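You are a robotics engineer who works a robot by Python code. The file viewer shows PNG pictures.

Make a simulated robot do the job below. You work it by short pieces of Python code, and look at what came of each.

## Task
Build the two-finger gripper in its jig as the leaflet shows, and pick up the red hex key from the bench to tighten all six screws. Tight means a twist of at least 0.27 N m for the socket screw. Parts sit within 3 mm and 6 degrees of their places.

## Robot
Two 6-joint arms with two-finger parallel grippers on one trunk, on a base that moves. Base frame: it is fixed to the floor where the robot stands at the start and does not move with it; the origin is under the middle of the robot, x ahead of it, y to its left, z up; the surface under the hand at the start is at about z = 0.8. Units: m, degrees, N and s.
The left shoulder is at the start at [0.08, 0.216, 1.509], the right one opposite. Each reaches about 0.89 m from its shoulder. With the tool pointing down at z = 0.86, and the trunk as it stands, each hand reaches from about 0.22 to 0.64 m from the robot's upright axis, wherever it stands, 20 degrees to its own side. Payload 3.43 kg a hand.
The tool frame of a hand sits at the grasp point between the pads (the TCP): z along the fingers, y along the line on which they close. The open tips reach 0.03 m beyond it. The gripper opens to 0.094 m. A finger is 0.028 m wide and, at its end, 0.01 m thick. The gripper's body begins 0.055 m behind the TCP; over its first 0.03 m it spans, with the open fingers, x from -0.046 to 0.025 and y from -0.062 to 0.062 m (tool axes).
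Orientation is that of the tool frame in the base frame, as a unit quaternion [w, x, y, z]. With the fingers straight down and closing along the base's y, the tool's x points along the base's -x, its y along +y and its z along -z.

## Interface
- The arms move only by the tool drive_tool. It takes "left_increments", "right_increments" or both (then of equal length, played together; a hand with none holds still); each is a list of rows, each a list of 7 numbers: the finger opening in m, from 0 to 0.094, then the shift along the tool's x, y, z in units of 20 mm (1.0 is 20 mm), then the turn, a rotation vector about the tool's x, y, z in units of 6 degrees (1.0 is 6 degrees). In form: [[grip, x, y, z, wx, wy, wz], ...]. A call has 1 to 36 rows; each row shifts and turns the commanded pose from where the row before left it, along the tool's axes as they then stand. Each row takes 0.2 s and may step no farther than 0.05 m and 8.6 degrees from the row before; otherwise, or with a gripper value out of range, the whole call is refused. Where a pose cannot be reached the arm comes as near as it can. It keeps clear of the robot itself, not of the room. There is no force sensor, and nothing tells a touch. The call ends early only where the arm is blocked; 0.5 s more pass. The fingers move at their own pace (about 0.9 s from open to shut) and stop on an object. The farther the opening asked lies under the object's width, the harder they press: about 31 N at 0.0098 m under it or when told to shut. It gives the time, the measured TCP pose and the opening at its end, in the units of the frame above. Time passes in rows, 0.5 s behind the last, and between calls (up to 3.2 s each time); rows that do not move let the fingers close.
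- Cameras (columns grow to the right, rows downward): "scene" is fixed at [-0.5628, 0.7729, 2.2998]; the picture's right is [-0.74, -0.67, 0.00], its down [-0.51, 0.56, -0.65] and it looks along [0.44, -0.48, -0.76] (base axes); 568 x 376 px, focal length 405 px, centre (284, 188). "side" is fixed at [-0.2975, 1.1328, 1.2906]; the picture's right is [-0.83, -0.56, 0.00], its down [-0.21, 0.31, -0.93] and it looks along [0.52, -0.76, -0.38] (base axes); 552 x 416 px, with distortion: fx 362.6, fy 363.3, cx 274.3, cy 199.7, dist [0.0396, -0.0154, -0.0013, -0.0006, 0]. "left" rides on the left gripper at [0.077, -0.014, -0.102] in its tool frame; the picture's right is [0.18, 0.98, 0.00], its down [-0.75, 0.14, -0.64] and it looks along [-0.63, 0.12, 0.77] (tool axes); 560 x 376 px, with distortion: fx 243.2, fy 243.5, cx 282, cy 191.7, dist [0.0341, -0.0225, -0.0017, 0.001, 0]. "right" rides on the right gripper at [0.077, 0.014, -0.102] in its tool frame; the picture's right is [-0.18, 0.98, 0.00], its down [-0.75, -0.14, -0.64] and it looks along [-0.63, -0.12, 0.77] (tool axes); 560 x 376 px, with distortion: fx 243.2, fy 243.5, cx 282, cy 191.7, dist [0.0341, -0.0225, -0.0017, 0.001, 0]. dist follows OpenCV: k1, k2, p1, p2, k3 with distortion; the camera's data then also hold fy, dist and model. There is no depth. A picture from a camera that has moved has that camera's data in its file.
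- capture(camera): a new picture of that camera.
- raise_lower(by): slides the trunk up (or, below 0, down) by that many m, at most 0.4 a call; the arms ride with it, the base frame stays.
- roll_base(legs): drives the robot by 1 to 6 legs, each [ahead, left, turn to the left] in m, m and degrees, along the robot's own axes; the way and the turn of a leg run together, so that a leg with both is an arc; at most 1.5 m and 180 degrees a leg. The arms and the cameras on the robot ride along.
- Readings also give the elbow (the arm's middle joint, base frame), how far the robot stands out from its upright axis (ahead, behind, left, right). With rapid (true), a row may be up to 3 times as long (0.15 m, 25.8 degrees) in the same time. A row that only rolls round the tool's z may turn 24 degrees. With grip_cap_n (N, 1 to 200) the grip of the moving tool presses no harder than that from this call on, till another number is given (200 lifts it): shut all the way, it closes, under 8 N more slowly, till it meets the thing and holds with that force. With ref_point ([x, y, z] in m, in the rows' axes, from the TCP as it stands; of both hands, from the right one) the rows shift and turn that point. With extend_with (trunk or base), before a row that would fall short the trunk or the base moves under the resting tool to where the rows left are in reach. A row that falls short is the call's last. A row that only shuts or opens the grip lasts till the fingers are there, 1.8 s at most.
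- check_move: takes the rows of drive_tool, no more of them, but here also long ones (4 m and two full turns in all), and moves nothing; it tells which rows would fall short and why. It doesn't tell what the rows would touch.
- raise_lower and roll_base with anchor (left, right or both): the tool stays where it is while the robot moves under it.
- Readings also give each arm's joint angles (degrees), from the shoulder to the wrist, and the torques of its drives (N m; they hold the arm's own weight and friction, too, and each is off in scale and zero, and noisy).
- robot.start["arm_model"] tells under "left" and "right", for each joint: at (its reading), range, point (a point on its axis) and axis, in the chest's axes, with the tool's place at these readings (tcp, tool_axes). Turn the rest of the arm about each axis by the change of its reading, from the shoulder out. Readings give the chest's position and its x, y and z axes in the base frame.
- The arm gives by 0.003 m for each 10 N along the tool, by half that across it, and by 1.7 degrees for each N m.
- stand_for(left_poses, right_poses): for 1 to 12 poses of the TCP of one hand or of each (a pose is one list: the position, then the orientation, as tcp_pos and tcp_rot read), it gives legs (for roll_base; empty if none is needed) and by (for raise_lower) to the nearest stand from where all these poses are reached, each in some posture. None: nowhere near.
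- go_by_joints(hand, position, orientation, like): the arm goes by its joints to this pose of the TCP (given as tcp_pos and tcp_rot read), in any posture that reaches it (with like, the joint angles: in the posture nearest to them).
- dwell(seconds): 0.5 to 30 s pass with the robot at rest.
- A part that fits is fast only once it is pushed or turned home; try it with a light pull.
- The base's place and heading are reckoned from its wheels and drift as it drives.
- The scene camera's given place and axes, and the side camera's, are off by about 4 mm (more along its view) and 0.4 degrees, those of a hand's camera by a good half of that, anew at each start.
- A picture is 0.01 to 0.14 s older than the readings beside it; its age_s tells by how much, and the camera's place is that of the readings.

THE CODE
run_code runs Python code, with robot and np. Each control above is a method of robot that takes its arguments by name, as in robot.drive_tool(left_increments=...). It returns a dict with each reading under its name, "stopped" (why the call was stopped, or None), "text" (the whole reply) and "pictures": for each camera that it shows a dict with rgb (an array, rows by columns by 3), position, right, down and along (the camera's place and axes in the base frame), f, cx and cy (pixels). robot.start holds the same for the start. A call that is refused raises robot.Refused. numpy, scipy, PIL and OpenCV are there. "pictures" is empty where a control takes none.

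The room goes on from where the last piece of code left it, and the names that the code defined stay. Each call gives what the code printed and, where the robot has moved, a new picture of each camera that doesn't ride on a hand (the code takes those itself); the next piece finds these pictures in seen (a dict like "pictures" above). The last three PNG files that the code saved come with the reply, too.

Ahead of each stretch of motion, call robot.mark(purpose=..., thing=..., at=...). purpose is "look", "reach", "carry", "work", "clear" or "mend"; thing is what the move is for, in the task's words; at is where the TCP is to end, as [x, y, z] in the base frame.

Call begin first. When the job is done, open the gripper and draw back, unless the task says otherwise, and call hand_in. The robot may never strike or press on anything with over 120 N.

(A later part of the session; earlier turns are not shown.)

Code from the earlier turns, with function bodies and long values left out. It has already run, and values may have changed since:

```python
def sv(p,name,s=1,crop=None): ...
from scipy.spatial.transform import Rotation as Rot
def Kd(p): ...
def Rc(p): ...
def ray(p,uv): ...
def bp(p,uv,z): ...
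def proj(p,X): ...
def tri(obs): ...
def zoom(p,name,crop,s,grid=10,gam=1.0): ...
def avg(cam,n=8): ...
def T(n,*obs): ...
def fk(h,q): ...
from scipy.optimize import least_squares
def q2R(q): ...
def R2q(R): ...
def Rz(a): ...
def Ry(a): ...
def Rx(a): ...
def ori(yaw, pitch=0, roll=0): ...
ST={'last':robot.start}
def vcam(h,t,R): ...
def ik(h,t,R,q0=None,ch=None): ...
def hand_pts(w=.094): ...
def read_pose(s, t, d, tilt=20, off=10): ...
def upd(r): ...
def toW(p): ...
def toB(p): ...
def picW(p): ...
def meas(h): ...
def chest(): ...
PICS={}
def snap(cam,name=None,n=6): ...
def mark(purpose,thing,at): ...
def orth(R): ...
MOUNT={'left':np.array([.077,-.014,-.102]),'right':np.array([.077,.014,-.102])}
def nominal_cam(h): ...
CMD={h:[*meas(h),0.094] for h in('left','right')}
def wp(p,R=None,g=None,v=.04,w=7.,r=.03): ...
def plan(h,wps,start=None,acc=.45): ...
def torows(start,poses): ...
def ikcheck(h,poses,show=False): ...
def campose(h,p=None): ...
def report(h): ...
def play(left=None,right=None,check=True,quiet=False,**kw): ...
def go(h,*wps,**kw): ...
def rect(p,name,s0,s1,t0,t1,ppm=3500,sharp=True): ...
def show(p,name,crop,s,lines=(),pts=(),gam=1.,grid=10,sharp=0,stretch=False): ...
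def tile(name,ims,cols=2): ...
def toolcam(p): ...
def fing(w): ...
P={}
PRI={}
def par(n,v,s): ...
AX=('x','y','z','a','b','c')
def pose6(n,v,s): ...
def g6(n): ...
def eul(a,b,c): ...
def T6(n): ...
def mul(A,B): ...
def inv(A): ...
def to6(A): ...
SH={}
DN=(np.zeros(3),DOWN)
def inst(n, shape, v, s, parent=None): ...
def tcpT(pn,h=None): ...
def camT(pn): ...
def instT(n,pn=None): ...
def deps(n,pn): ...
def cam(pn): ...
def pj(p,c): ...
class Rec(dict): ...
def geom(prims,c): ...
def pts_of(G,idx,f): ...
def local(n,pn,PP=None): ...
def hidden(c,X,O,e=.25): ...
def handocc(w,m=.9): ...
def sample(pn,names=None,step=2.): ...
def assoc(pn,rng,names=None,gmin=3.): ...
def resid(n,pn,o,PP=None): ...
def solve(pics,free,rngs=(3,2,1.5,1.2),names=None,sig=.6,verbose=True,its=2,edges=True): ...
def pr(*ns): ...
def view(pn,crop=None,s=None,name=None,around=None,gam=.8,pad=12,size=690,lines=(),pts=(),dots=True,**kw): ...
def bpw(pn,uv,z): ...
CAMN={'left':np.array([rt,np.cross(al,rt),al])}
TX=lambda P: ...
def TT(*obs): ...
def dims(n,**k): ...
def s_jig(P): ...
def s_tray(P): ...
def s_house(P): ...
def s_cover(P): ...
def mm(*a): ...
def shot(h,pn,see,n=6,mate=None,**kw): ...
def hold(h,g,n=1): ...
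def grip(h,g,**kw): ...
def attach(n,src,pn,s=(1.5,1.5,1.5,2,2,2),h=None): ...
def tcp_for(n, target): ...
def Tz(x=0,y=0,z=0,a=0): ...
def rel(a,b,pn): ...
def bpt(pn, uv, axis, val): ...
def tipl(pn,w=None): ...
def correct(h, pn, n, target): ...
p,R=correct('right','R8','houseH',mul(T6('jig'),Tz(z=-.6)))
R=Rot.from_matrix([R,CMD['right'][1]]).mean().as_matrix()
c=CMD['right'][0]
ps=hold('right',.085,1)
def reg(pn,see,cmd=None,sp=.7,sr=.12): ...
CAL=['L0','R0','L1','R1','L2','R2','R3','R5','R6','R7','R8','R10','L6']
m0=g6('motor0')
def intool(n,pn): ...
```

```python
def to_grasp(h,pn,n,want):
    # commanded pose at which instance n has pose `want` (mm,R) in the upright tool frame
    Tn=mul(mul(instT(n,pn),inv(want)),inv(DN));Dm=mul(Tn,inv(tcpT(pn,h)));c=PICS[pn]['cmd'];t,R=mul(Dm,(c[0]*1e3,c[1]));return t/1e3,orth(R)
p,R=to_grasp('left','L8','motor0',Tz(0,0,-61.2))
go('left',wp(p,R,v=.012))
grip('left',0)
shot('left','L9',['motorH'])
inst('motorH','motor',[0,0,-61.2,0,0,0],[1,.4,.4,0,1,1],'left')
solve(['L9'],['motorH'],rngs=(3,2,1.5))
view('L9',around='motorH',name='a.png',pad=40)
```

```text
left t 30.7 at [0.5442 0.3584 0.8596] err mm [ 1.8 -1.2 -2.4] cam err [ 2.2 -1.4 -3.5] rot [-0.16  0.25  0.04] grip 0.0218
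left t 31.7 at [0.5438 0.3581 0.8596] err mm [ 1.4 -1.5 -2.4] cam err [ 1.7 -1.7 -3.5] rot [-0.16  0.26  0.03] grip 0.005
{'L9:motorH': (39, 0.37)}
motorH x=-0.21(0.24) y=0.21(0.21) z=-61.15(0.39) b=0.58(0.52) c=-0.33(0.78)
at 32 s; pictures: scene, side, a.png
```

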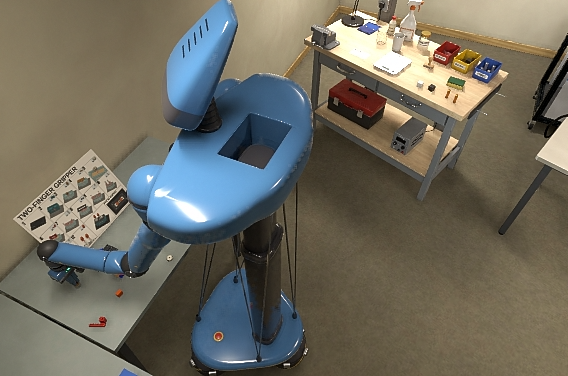

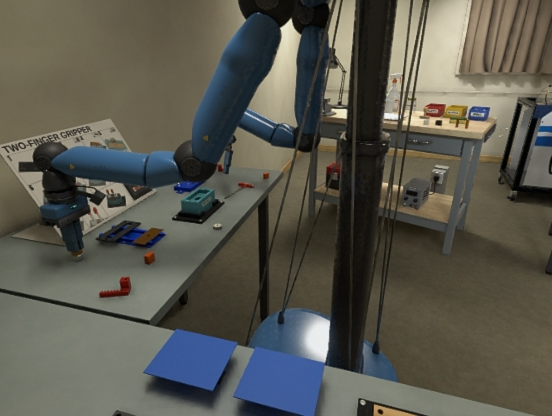

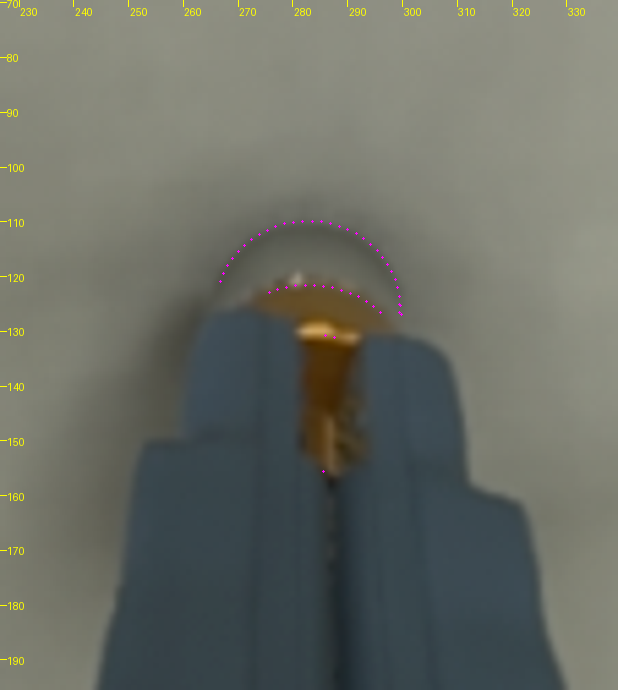

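```python
def H(x=0,y=0,z=0,a=0): return mul(instT('house'),Tz(x,y,z,a))
FL=P['H.h']-P['H.pd']
p,R=tcp_for('motorH',H(z=FL+3.5));R=ori(0);p=mm(H()[0][0],H()[0][1],H(z=FL+3.5)[0][2]+61.2)-mm(1.2,-1.2,-1.8)
mark('carry','motor',p)
r=upd(robot.raise_lower(by=.07,anchor='right'));CMD['left'][0]=CMD['left'][0]+[0,0,.07]
report('left');report('right');print(r['trunk travel left (down, up)'])
shot('left','L10',['motorH'])
view('L10',(230,70,340,200),name='a.png')
```

```text
left t 33.3 at [0.5432 0.3594 0.9309] err mm [ 0.8 -0.2 -1.1] cam err [ 0.7 -0.9 -3. ] rot [-0.24  0.26 -0.16] grip 0.005
right t 33.3 at [ 0.3918 -0.1283  0.9245] err mm [-0.2 -0.3 -0.5] cam err [ 0.6 -0.4 -1. ] rot [-0.02  0.01 -0.3 ] grip 0.0856
[-0.785, 0.055]
at 33 s; pictures: scene, side, a.png
```

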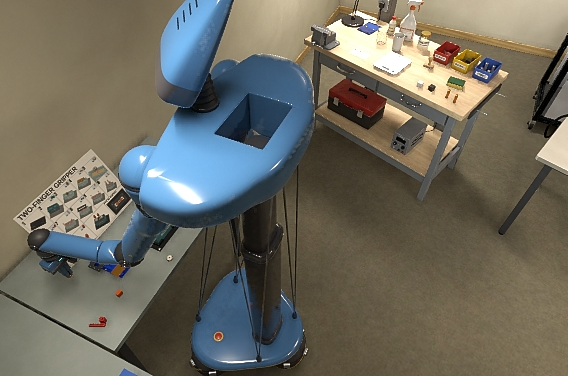

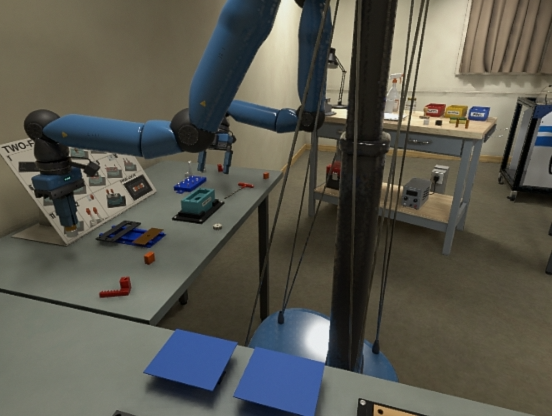

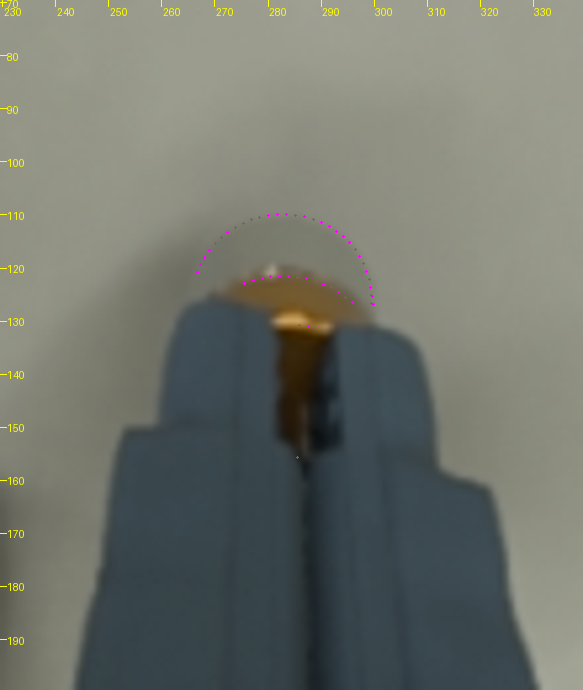

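```python
mark('carry','motor',p)
go('left',wp(p+mm(0,0,24),R,r=.012),wp(p,v=.012))
def both(h,pn,see,see2=None,sp=.9):
    o='left' if h=='right' else 'right'
    shot(h,pn,see,sp=sp);shot(o,pn+'o',see if see2 is None else see2,mate=pn,sp=sp);PICS[pn]['mate']=pn+'o';return [pn,pn+'o']
ps=both('left','L11',['motorH','house','jig'])
solve(ps,ps,rngs=(4,3),names=['house','jig'],verbose=False)
solve(ps,ps+['motorH'],rngs=(2,1.5,1.2))
print('motor in house',rel('motorH','house','L11'),FL)
tile('a.png',[view('L11',around='motorH',pad=30),view('L11o',around='motorH',pad=20),view('L11',around='house'),view('L11o',around='house')])
```

```text
left t 36.4 at [0.3894 0.0026 0.9107] err mm [-0.2 -2.1 -0.9] cam err [-0.6 -1.1 -3. ] rot [ 0.31  0.28 -0.25] grip 0.005
{'L11:motorH': (34, 0.49), 'L11:house': (535, 0.38), 'L11:jig': (274, 0.3), 'L11o:motorH': (54, 0.5), 'L11o:house': (230, 0.29), 'L11o:jig': (374, 0.3)}
L11 x=-0.69(0.11) y=0.24(0.11) z=1.33(0.10) a=-0.03(0.04) b=-0.17(0.07) c=0.16(0.07)
L11o x=0.22(0.20) y=0.56(0.22) z=-0.05(0.21) a=0.00(0.06) b=-0.01(0.08) c=0.05(0.08)
motorH x=-0.33(0.20) y=0.19(0.19) z=-61.35(0.23) b=1.13(0.46) c=0.10(0.70)
motor in house [-2.5463  1.235  43.4692 -0.4     1.2443  0.5944] 37.92731767258881
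at 36 s; pictures: scene, side, a.png
```

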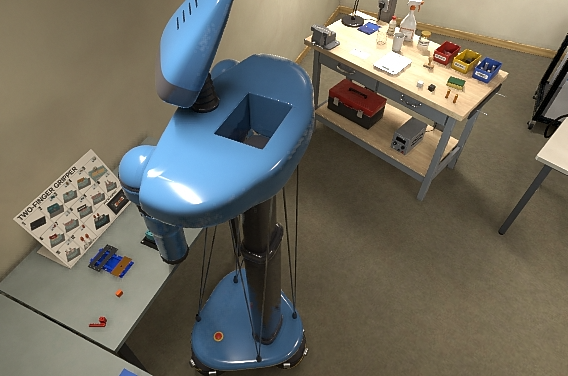

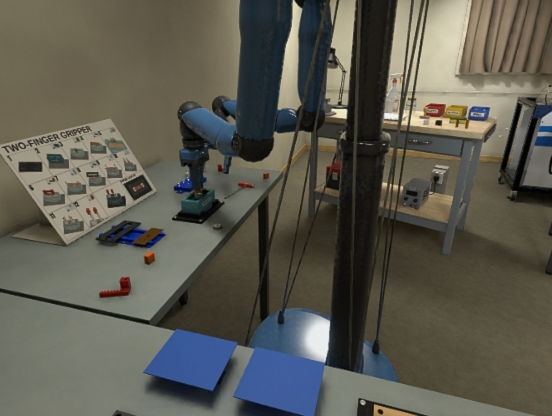

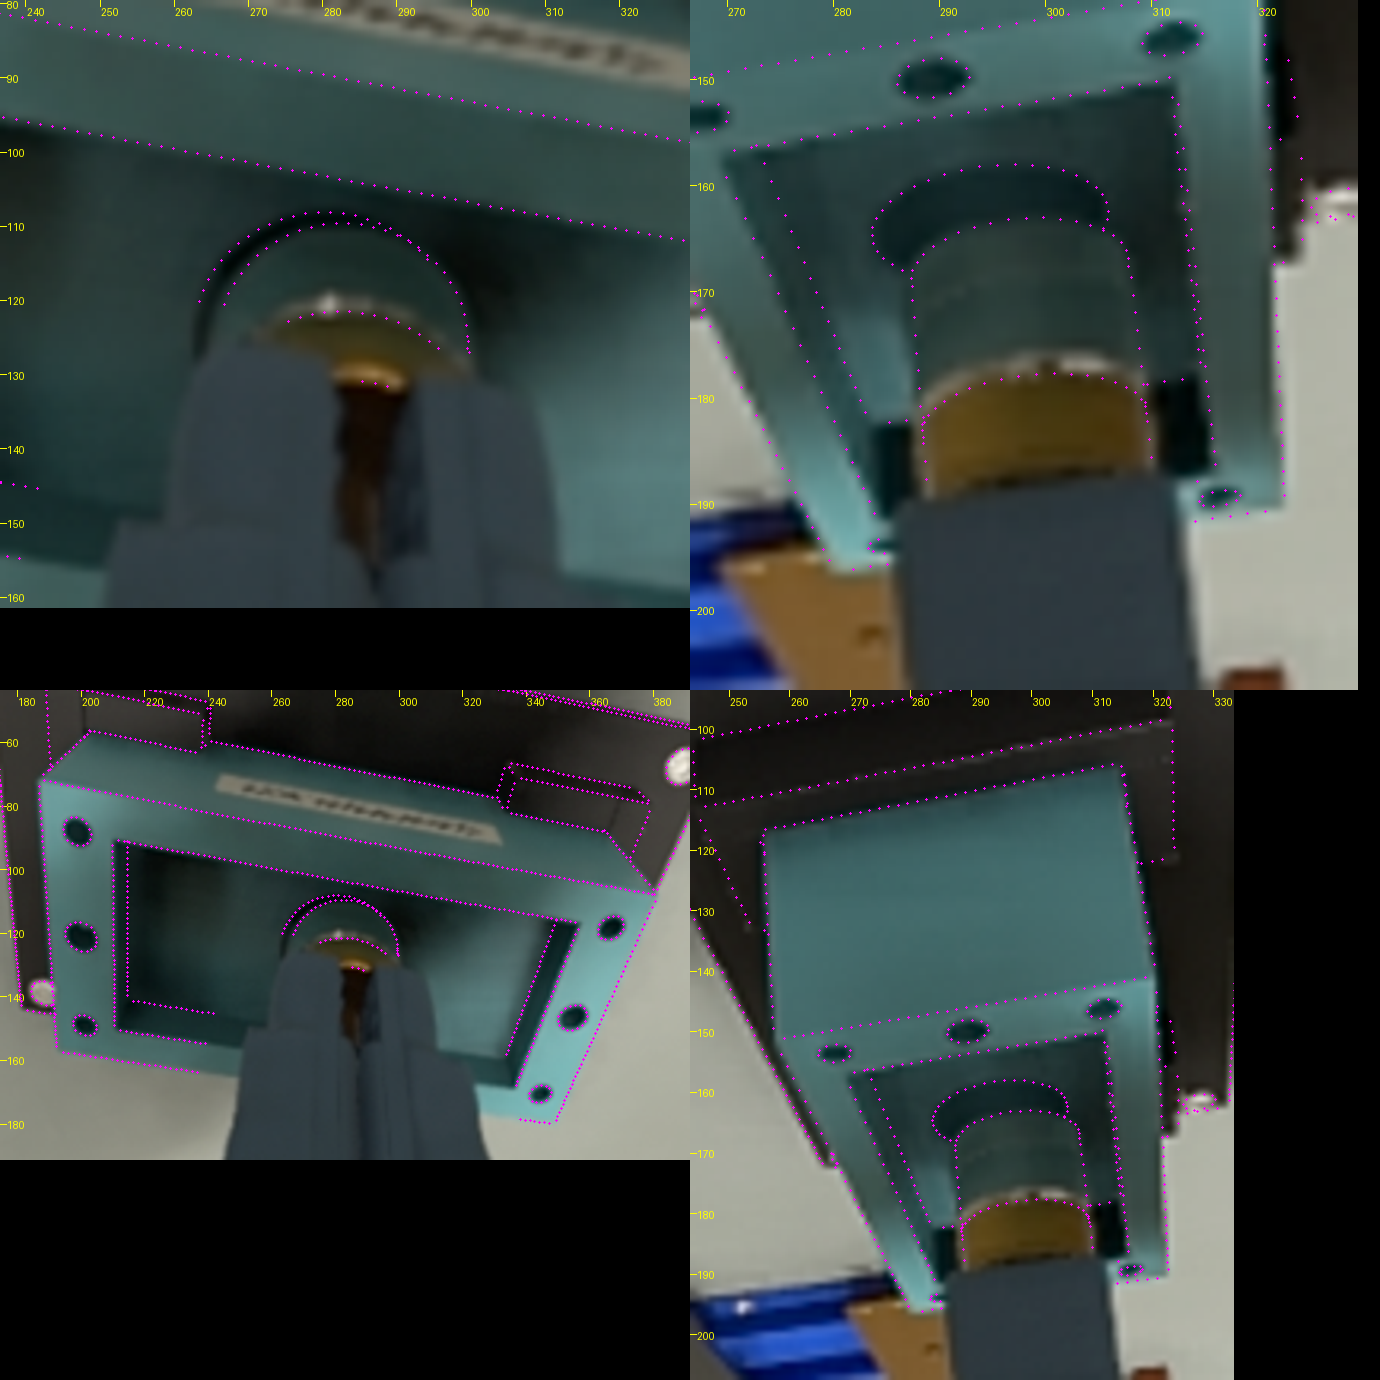

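```python
def sync(pn):
    h=PICS[pn]['cam'];t,R=tcpT(pn);CMD[h]=[t/1e3,orth(R),CMD[h][2]];PICS[pn]['cmd']=list(CMD[h])
sync('L11')
c=CMD['left'][0]+mm(2.35,-1.2,0);R=ori(0)
mark('carry','motor',c-mm(0,0,36.5))
go('left',wp(c-mm(0,0,2.5),R,v=.004,r=0),wp(c-mm(0,0,9),v=.004,r=0),wp(c-mm(0,0,36.5),v=.008))
ps=both('left','L12',['motorH','house','jig'])
solve(ps,ps,rngs=(4,3,2),names=['house','jig'],verbose=False)
print('motor in house',rel('motorH','house','L12'),FL,(tcpT('L12')[0]-CMD['left'][0]*1e3))
tile('a.png',[view('L12',(240,90,330,170),dots=False),view('L12o',(260,135,330,205))])
```

```text
left t 38.2 at [0.3908 0.0033 0.876 ] err mm [-0.3  0.5  0.5] cam err [ 0.6 -1.3 -0.9] rot [-0.16 -0.1   0.16] grip 0.005
motor in house [-0.0985  0.1573  7.8565 -0.0685  0.5729 -0.23  ] 37.92731767258881 [-0.6149  1.0111  0.8924]
at 38 s; pictures: scene, side, a.png
```

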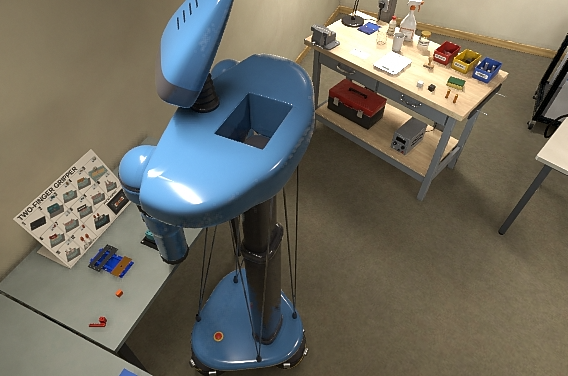

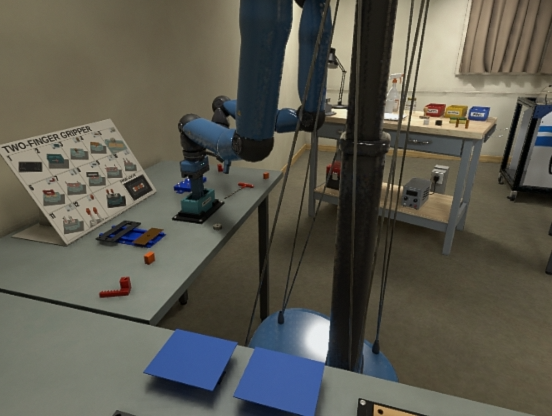

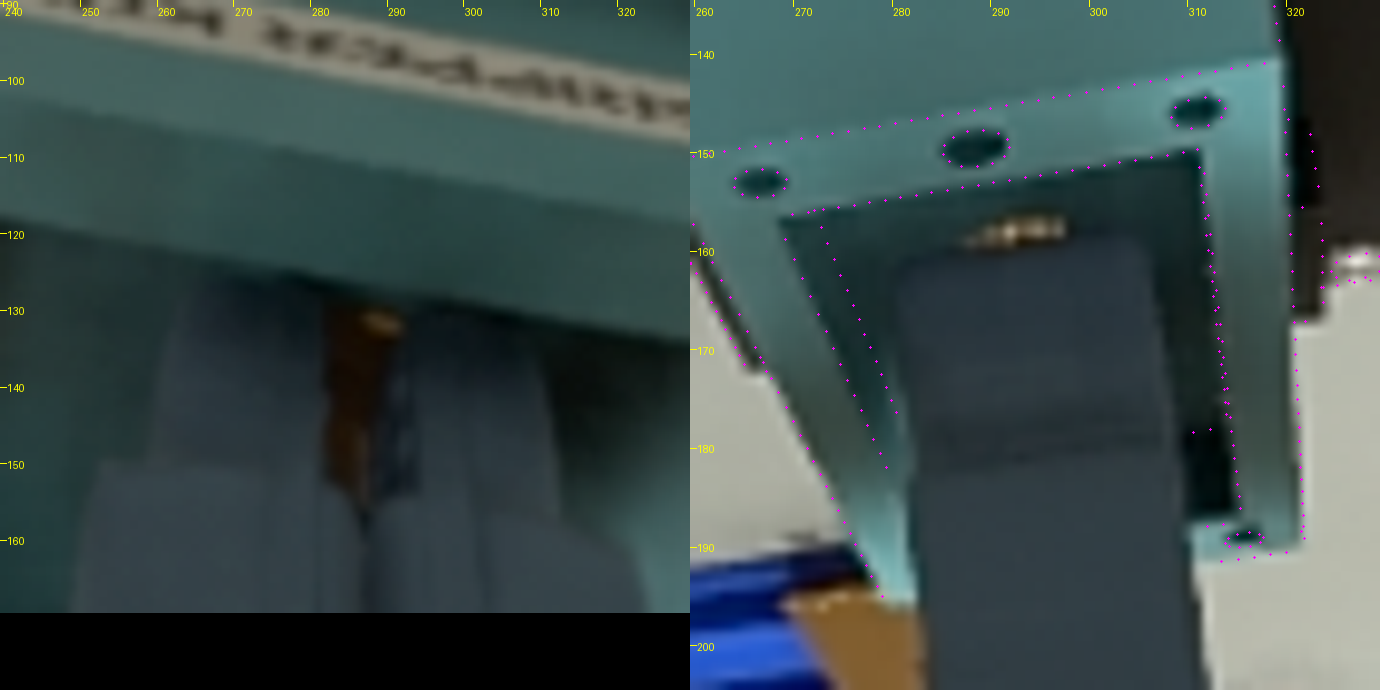

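```python
c=CMD['left'][0].copy()
mark('work','motor',c-mm(0,0,2.5))
go('left',wp(c-mm(0,0,2.5),v=.003))
b=g6('brown0');pb=mm(b[0],b[1],858)
mark('reach','brown plate',pb)
ps=plan('left',[wp(c,g=.02,v=.003,r=0)]);ps+=[ps[-1]]
ps+=plan('left',[wp(c+mm(0,0,36),r=.015),wp(mm(410,90,905),ori(-35),.06,r=.05),wp(pb+mm(0,0,12),ori(-90),r=.01),wp(pb,v=.015)],start=ps[-1])
play(left=ps)
inst('motor','motor',[0,0,FL-30,0,0,0],[.4,.4,1,0,0,0],'house')
shot('left','L13',['brown0','cover0']);shot('right','R13',['house','jig','motor'])
solve(['R13'],['R13','motor'],rngs=(2,1.5))
solve(['L13'],['L13'],rngs=(4,3,2))
tile('a.png',[view('L13',(130,0,440,240),size=1000),view('R13',around='motor',pad=20,size=400)],1)
```

```text
left t 38.5 at [0.3908 0.0033 0.876 ] err mm [-0.3  0.5  3. ] cam err [ 0.7 -1.4  1.6] rot [-0.09 -0.04  0.16] grip 0.005
left t 42.6 at [0.4351 0.2175 0.8534] err mm [-0.4 -0.1 -4.6] cam err [ 0.2 -1.4 -5.4] rot [-0.49 -0.13 -0.07] grip 0.06
{'R13:house': (255, 0.34), 'R13:jig': (361, 0.37), 'R13:motor': (22, 0.28)}
R13 x=-0.21(0.19) y=0.67(0.19) z=-0.06(0.21) a=0.04(0.06) b=-0.16(0.07) c=-0.04(0.07)
motor x=0.09(0.20) y=0.03(0.39) z=8.30(0.32)
{'L13:brown0': (210, 0.53), 'L13:cover0': (387, 0.76)}
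L13 x=0.60(0.09) y=1.33(0.11) z=1.29(0.15) a=-0.18(0.05) b=-0.15(0.08) c=-0.17(0.09)
at 43 s; pictures: scene, side, a.png
```

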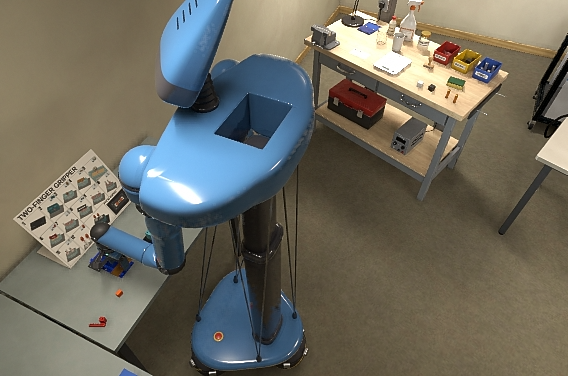

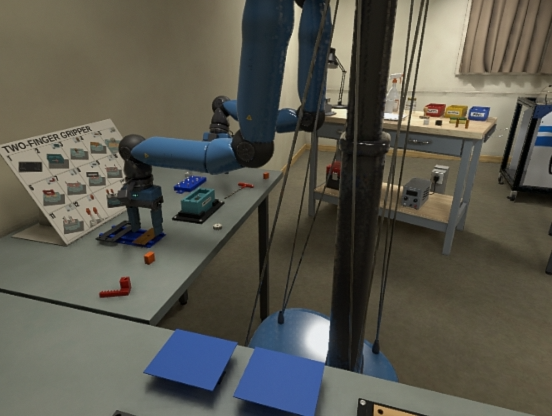

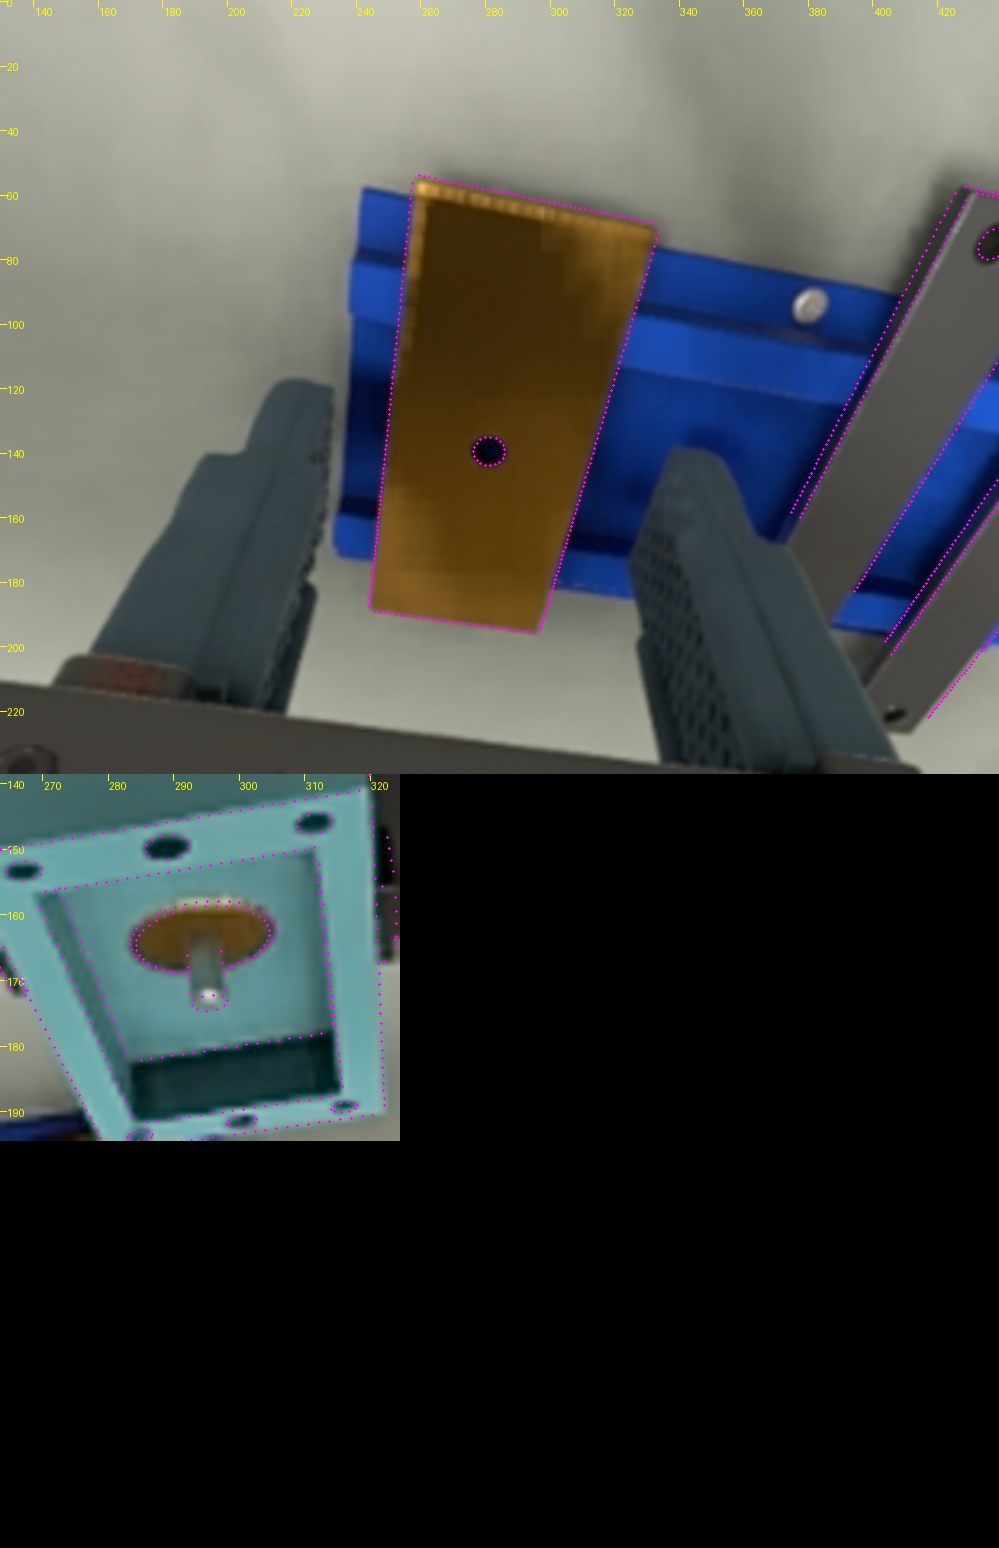

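```python
print(ST['last']['text']);report('right');report('left')
c_,A_=chest();p_,R_,_=fk('left',ST['last']['left_joint angles']);print((c_+A_@p_-CMD['left'][0])*1e3)
for n in('L11','L11o'):PICS[n]['see']=['house','jig','motorH']
CAL=['L0','R0','L1','R1','L2','R2','R3','R5','R6','R7','R8','R10','L6','L8','L11','L11o','L13']
P['C.dr']=3.1;PRI['C.dr']=(3.1,.2)
FREE=['odo','jig','tray','house','house0','house2','houseH','motorH','motor0','brown0','cover0','mleft','mright','tip','J','Y','H','B','C','M']
solve(CAL,FREE+CAL,rngs=(2,1.5),verbose=False);pr('jig','house','brown0','cover0','mleft','mright','tip','H','B','C','L11','L13')
tile('a.png',[view('L13',(235,40,345,110)),view('L13',(235,125,345,205)),view('R2',(460,0,560,85),dots=False),view('L13',(400,40,560,150))])
```

```text
t: 42.6
left_tcp_pos: [0.505, 0.5889, 0.8534]
left_tcp_rot: [0.005, 0.59, 0.808, 0.0]
left_gripper_width: 0.06
left_joint angles: [-0.9, 0.3, 0.0, 90.5, 0.5, -90.6, -89.8]
left_joint torques: [-1.15, 8.45, -0.1, 7.26, -0.11, 0.02, 0.03]
left_elbow: [0.1989, 0.4954, 1.0932]
right_tcp_pos: [0.57, 0.2441, 0.9268]
right_tcp_rot: [-0.143, 0.782, -0.574, -0.195]
right_gripper_width: 0.0856
right_joint angles: [3.3, -7.5, 0.0, 107.3, 28.4, -99.9, -87.5]
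right_joint torques: [-0.27, 5.45, 1.35, 7.06, 0.31, 0.18, 0.03]
right_elbow: [0.2901, 0.0697, 1.0867]
left joints allow a turn about the tool's z of: [80.0, -260.0]
trunk travel left (down, up): [-0.785, 0.055]
robot x, y, heading: [0.1549, 0.2475, 18.5]
stands out: [0.486, 0.379, 0.371, 0.329]
chest position: [0.1564, 0.2537, 1.4544]
chest axes: [[0.9491, 0.3151, -0.0002], [-0.3151, 0.9491, 0.0], [0.0002, 0.0001, 1.0]]
right t 42.6 at [ 0.3922 -0.1308  0.9268] err mm [ 0.2 -2.8  1.8] cam err [-0. -1. -0.] rot [ 0.01  0.04 -0.21] grip 0.0856
left t 42.6 at [0.4351 0.2175 0.8534] err mm [-0.4 -0.1 -4.6] cam err [ 0.2 -1.4 -5.4] rot [-0.49 -0.13 -0.07] grip 0.06
[ 0.4011 -0.1746 -3.1477]
jig x=391.14(0.27) y=2.82(0.28) z=807.14(0.34) a=0.16(0.06)
house x=-0.35(0.07) y=0.58(0.11) z=0.04(0.09) a=0.07(0.06) b=0.00(0.02) c=-0.00(0.02)
brown0 x=435.54(0.30) y=217.36(0.28) z=811.85(0.39) a=0.23(0.11)
cover0 x=529.92(0.35) y=217.51(0.28) z=816.01(0.40) a=0.12(0.08)
mleft x=-2.67(0.31) y=-0.25(0.26) z=1.90(0.36) a=-0.15(0.08) b=-0.12(0.08) c=-0.00(0.07)
mright x=-0.02(0.28) y=2.17(0.25) z=-0.95(0.37) a=-0.14(0.07) b=-0.07(0.06) c=0.12(0.06)
tip hx=13.62(0.11) z=29.52(0.36) w=47.36(0.12)
H hx=28.96(0.04) hy=59.83(0.08) h=51.87(0.13) px=20.87(0.04) py=46.80(0.07) pd=13.79(0.08) wr=12.83(0.05) sx=20.97(0.04) sy=53.35(0.07) sr=2.52(0.02) dr=3.12(0.03)
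B hx=20.50(0.05) hy=45.63(0.08) t=2.00(1.00) r=2.99(0.08)
C hx=28.95(0.07) hy=59.64(0.10) t=4.12(0.10) sx=8.75(0.06) sy=46.27(0.10) r=2.65(0.06) dr=3.23(0.08)
L11 x=-0.51(0.32) y=0.27(0.34) z=0.91(0.34) a=-0.01(0.08) b=-0.12(0.09) c=0.03(0.09)
L13 x=0.60(0.32) y=0.92(0.37) z=0.81(0.37) a=-0.13(0.08) b=-0.14(0.10) c=-0.05(0.10)
at 43 s; pictures: a.png
```

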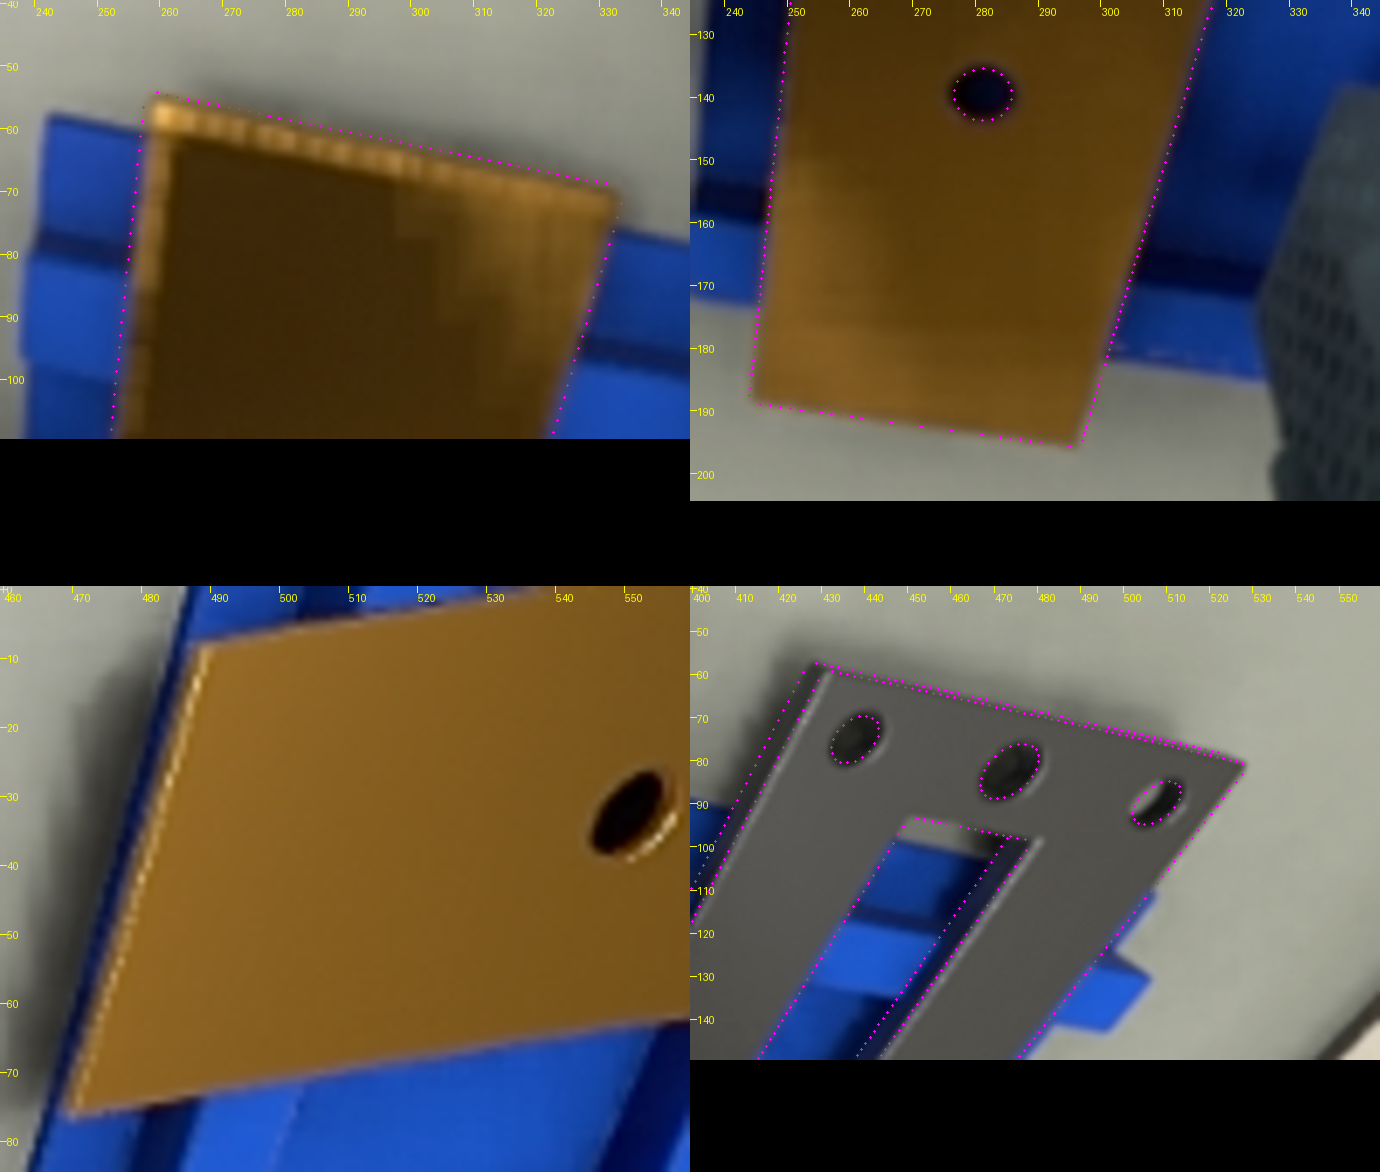

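```python
LOG={'left':[],'right':[]}
def measured(h):
    p,R=meas(h);pc,Rc_=campose(h);return .6*p+.4*pc,Rot.from_matrix([R,Rc_,Rc_]).mean().as_matrix()
def refit(h,add=True,prior=None):
    if add:LOG[h].append([CMD[h][0].copy(),CMD[h][1].copy(),*measured(h)])
    L=LOG[h][-14:];c=CMD[h][0].copy()
    def f(x):
        Q=Rot.from_rotvec(np.radians(x[3:])).as_matrix();r=[]
        for a,A,b,B in L:
            r+=list((Q@(a-c)+c+x[:3]/1e3-b)*1e3/.8)+list(Rot.from_matrix(Q@A@B.T).as_rotvec(degrees=True)/.22)
        return np.array(r)
    x=least_squares(f,np.zeros(6),loss='soft_l1',f_scale=1.5).x;Q=Rot.from_rotvec(np.radians(x[3:])).as_matrix()
    g=lambda a,A:[Q@(a-c)+c+x[:3]/1e3,orth(Q@A)]
    for e in LOG[h]:e[0],e[1]=g(e[0],e[1])
    CMD[h][:2]=g(*CMD[h][:2]);return x.round(2)
def pmeas(pn):
    p=PICS[pn];h=p['cam'];t,R=p['tcp'];Rcam=orth(Rc(p).T@CAMN[h]);tc=np.array(p['position'])-Rcam@MOUNT[h]
    return .6*t+.4*tc,Rot.from_matrix([R,Rcam,Rcam]).mean().as_matrix()
for n in('L11','L12','L13'):LOG['left'].append([*PICS[n]['cmd'][:2],*pmeas(n)])
for n in('R10','L11o','L12o','R13'):LOG['right'].append([*PICS[n]['cmd'][:2],*pmeas(n)])
print(refit('left',False),refit('right',False))
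for e in LOG['left']:print((e[2]-e[0])*1e3,Rot.from_matrix(e[3]@e[1].T).as_rotvec(degrees=True))
PICS['L13']['cmd']=list(CMD['left'])
# plate with silhouette edges, and the rails
_geom=geom
def geom(prims,c):
    out=[]
    for q in prims:
        if q[0]=='slab':
            x0,x1,y0,y1,z0,z1=q[1:];out.append(('occ',x0,x1,y0,y1,z0,z1))
            for a,b,vis in(((x0,y0),(x1,y0),c[1]<y0),((x0,y1),(x1,y1),c[1]>y1),((x0,y0),(x0,y1),c[0]<x0),((x1,y0),(x1,y1),c[0]>x1)):
                z=z0 if vis else z1;out.append(('line',(*a,z),(*b,z)))
        else:out.append(q)
    return _geom(out,c)
SH['brown']=lambda P:[('slab',-P['B.hx'],P['B.hx'],-P['B.hy'],P['B.hy'],-P['B.t'],0),('circ',0,0,-P['B.t']/2,P['B.r'])]
print(bpw('L13',[(238.3,81),(237.5,99),(390,109.5),(385,125),(233,160),(232,171.5)],812).round(1))
dims('RL',a=(20,2),b=(28,2))
SH['rails']=lambda P:[('line',(-75,s*P[k],0),(70,s*P[k],0)) for s in(-1,1) for k in('RL.a','RL.b')]
inst('rails','rails',[483,217.4,812,.2,0,0],[0,1,2,1,0,0])
for n in('L13','R1','R2','L1','L2'):PICS[n]['see'].append('rails')
solve(['L13','R1','R2','L1','L2','L0'],['rails','RL','brown0','B'],rngs=(2,1.5,1.2),names=['rails','brown0'])
tile('a.png',[view('L13',(225,40,410,210)),view('R2',(440,0,560,180))])
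```

```text
[ 0.   -0.72 -3.37 -0.36 -0.02  0.06] [-0.35 -1.16  0.62 -0.04 -0.02 -0.23]
[ 0.3193 -0.5752 -0.0788] [ 0.2046  0.1851 -0.0247]
[-0.1283  0.4308  1.9877] [ 0.2137 -0.0804  0.0555]
[-0.183   0.1137 -1.549 ] [-0.1192 -0.1798 -0.0925]
[[406.  248.1 812. ]
 [406.2 238.3 812. ]
 [495.1 248.2 812. ]
 [496.6 238.7 812. ]
 [405.8 196.2 812. ]
 [405.6 186.3 812. ]]
{'L13:brown0': (182, 0.38), 'L13:rails': (82, 0.46), 'R1:brown0': (78, 0.24), 'R1:rails': (92, 0.67), 'R2:brown0': (89, 0.42), 'R2:rails': (96, 0.73), 'L1:brown0': (93, 0.22), 'L1:rails': (64, 0.38), 'L2:brown0': (40, 0.25), 'L2:rails': (37, 0.71), 'L0:brown0': (77, 0.37)}
rails y=217.59(0.06) z=811.01(0.08) a=0.11(0.10)
RL a=20.81(0.07) b=29.93(0.14)
brown0 x=435.54(0.05) y=217.38(0.05) z=812.41(0.19) a=0.18(0.09)
B hx=20.34(0.06) hy=45.26(0.11) t=1.28(0.34) r=3.70(0.50)
at 43 s; pictures: a.png
```

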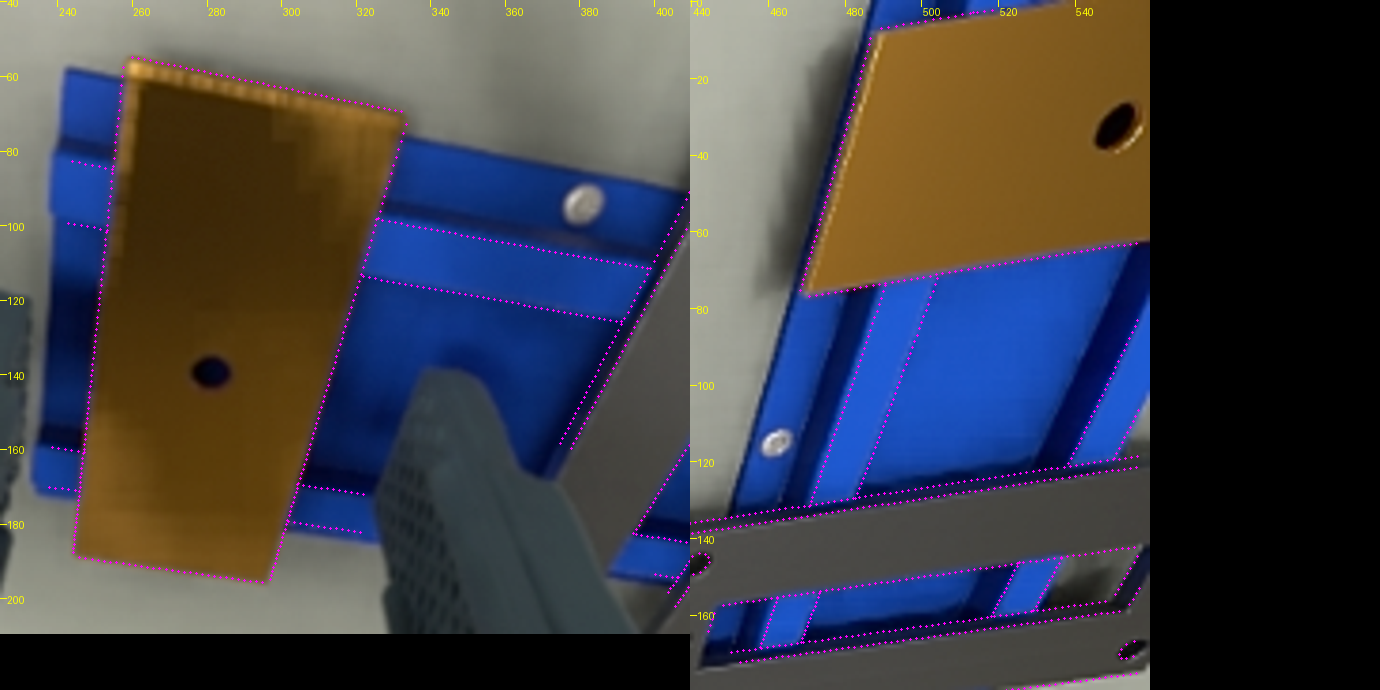

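```python
SH['brown']=lambda P:[('slab',-P['B.hx'],P['B.hx'],-P['B.hy'],P['B.hy'],-P['B.t'],0),('circ',0,0,-.2,P['B.r'])]
par('B.r',3.1,.3)
def to_grasp(h,pn,n,want,rot=True):
    Tn=mul(mul(instT(n,pn),inv(want)),inv(DN));cur=tcpT(pn,h);c=PICS[pn]['cmd']
    return c[0]+(Tn[0]-cur[0])/1e3,orth(Tn[1]@cur[1].T@c[1]) if rot else c[1]
p,R=to_grasp('left','L13','brown0',Tz(0,0,-26.9,90))
print(p,Rot.from_matrix(R@ori(-90).T).as_rotvec(degrees=True))
mark('reach','brown plate',p)
go('left',wp(p,R,g=.05,v=.008))
shot('left','L14',['brown0','cover0','rails'])
solve(['L14'],['L14'],rngs=(3,2,1.5));print(intool('brown0','L14'))
view('L14',(200,30,400,230),name='a.png')
```

```text
[0.4351 0.2163 0.84  ] [0.1687 0.3198 0.4043]
left t 43.6 at [0.436  0.2175 0.8396] err mm [ 0.9  1.2 -0.4] cam err [-0.   0.2 -2.8] rot [ 0.    0.32 -0.07] grip 0.0501
{'L14:brown0': (214, 0.43), 'L14:cover0': (460, 0.31), 'L14:rails': (140, 0.89)}
L14 x=0.22(0.07) y=-0.06(0.08) z=-0.99(0.12) a=0.06(0.04) b=-0.08(0.07) c=-0.01(0.07)
[ -0.5828   0.1631 -25.8772  89.7816  -0.5535  -0.1906]
at 44 s; pictures: scene, side, a.png
```

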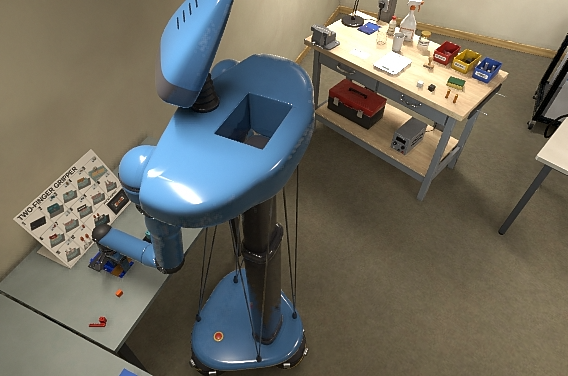

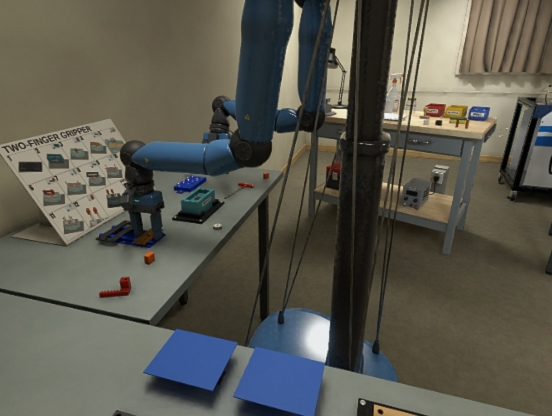

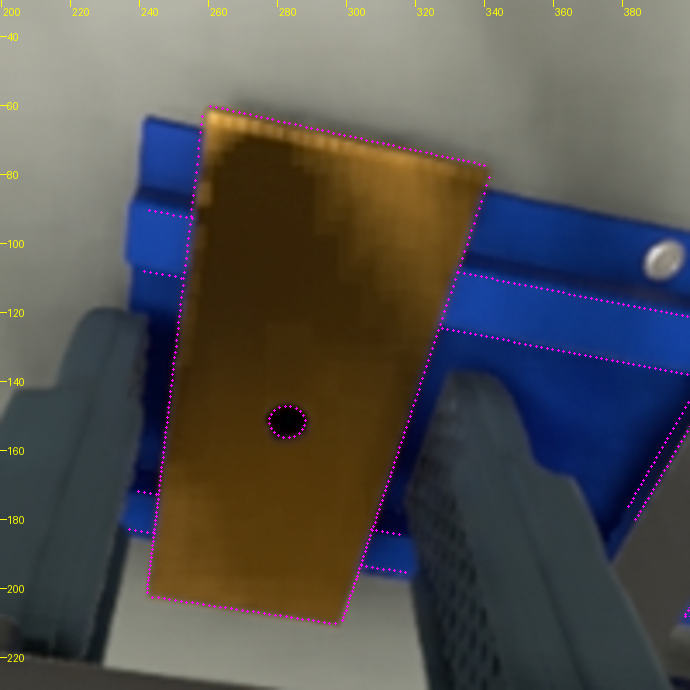

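```python
p,R=to_grasp('left','L14','brown0',Tz(0,0,-26.6,90));R=Rot.from_matrix([R,R,CMD['left'][1]]).mean().as_matrix()
play(left=[[p,R,.05],[p,R,.0345],[p,R,.0345],[p,R,.0345]])
print(refit('left'))
shot('left','L15',['brownH','cover0'])
inst('brownH','brown',[0,0,-26.6,90,0,0],[1,.4,1,1,1,1],'left')
solve(['L15'],['L15','brownH'],rngs=(3,2,1.5))
view('L15',(200,30,400,230),name='a.png')
```

```text
left t 44.9 at [0.4366 0.2162 0.8398] err mm [ 1.6 -0.8 -1. ] cam err [ 1.7  0.4 -1.5] rot [-0.06 -0.02  0.15] grip 0.04
[ 0.36 -0.12 -0.55 -0.06 -0.02 -0.01]
{'L15:brownH': (153, 0.39), 'L15:cover0': (483, 0.29)}
L15 x=0.39(0.16) y=0.62(0.16) z=0.07(0.30) a=0.01(0.08) b=-0.07(0.10) c=-0.01(0.09)
brownH x=0.57(0.14) y=0.12(0.08) z=-27.66(0.32) a=89.82(0.14) b=0.33(0.59) c=0.05(0.28)
at 45 s; pictures: scene, side, a.png
```

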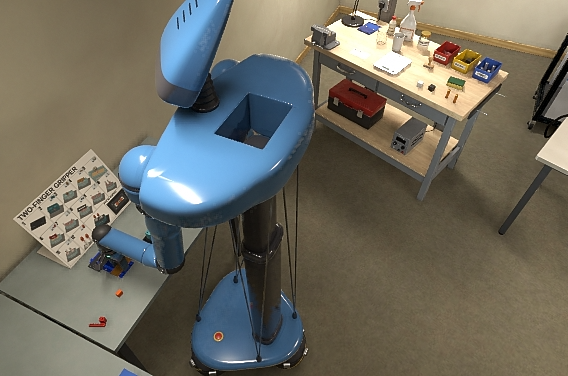

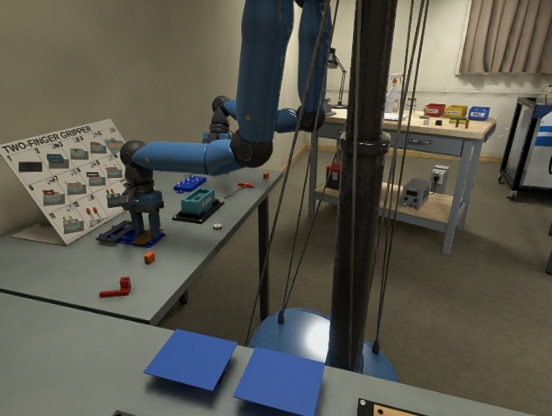

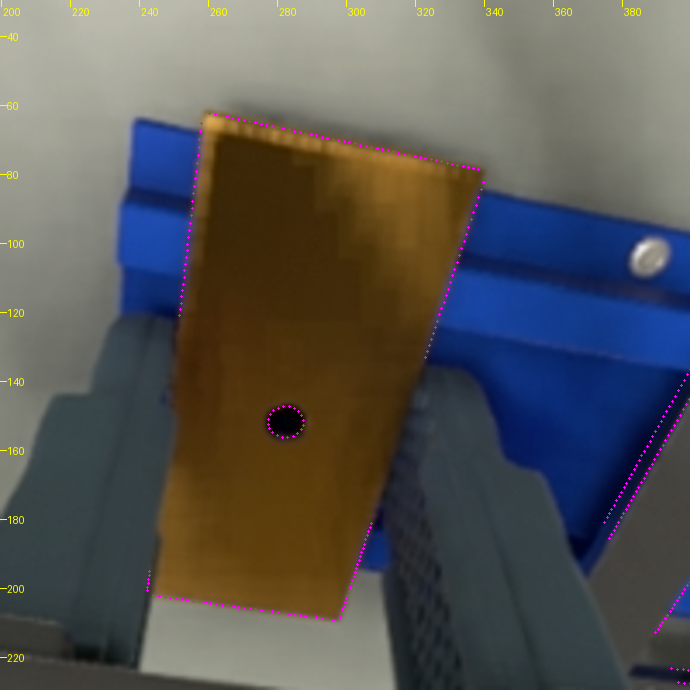

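```python
HT=P['H.h']
p,R=tcp_for('brownH',H(z=HT+6))
c=CMD['left'][0]
mark('carry','brown plate',p)
go('left',wp(c+mm(0,0,30),r=.02,v=.02),wp(mm(415,120,903),R,r=.04),wp(p+mm(0,0,8),R,r=.008),wp(p,v=.01))
print(refit('left'))
ps=both('left','L16',['brownH','house','jig'])
solve(ps,ps,rngs=(4,3),names=['house','jig'],verbose=False)
solve(ps,ps+['brownH'],rngs=(2,1.5,1.2))
print('in house',rel('brownH','house','L16'),HT)
tile('a.png',[view('L16',(200,20,400,230)),view('L16o',around='house')])
```

```text
left t 47.4 at [0.3917 0.004  0.891 ] err mm [ 1.2  0.  -1.7] cam err [-0.  -1.  -1.9] rot [-0.02  0.25 -0.02] grip 0.04
[ 0.18 -0.1  -0.46  0.04  0.04  0.  ]
{'L16:brownH': (122, 0.51), 'L16:house': (185, 0.63), 'L16:jig': (162, 0.56), 'L16o:brownH': (18, 0.65), 'L16o:house': (121, 0.34), 'L16o:jig': (366, 0.4)}
L16 x=0.15(0.09) y=0.40(0.11) z=-0.69(0.15) a=0.09(0.07) b=-0.24(0.08) c=0.12(0.09)
L16o x=-0.20(0.20) y=1.01(0.26) z=-0.28(0.23) a=-0.00(0.07) b=-0.17(0.08) c=-0.03(0.09)
brownH x=0.41(0.14) y=-0.10(0.11) z=-27.17(0.31) a=89.89(0.17) b=0.30(0.65) c=-0.02(0.32)
in house [ 0.4014  0.3386 56.47    0.1341 -0.048   0.0404] 51.86534751824992
at 47 s; pictures: scene, side, a.png
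```

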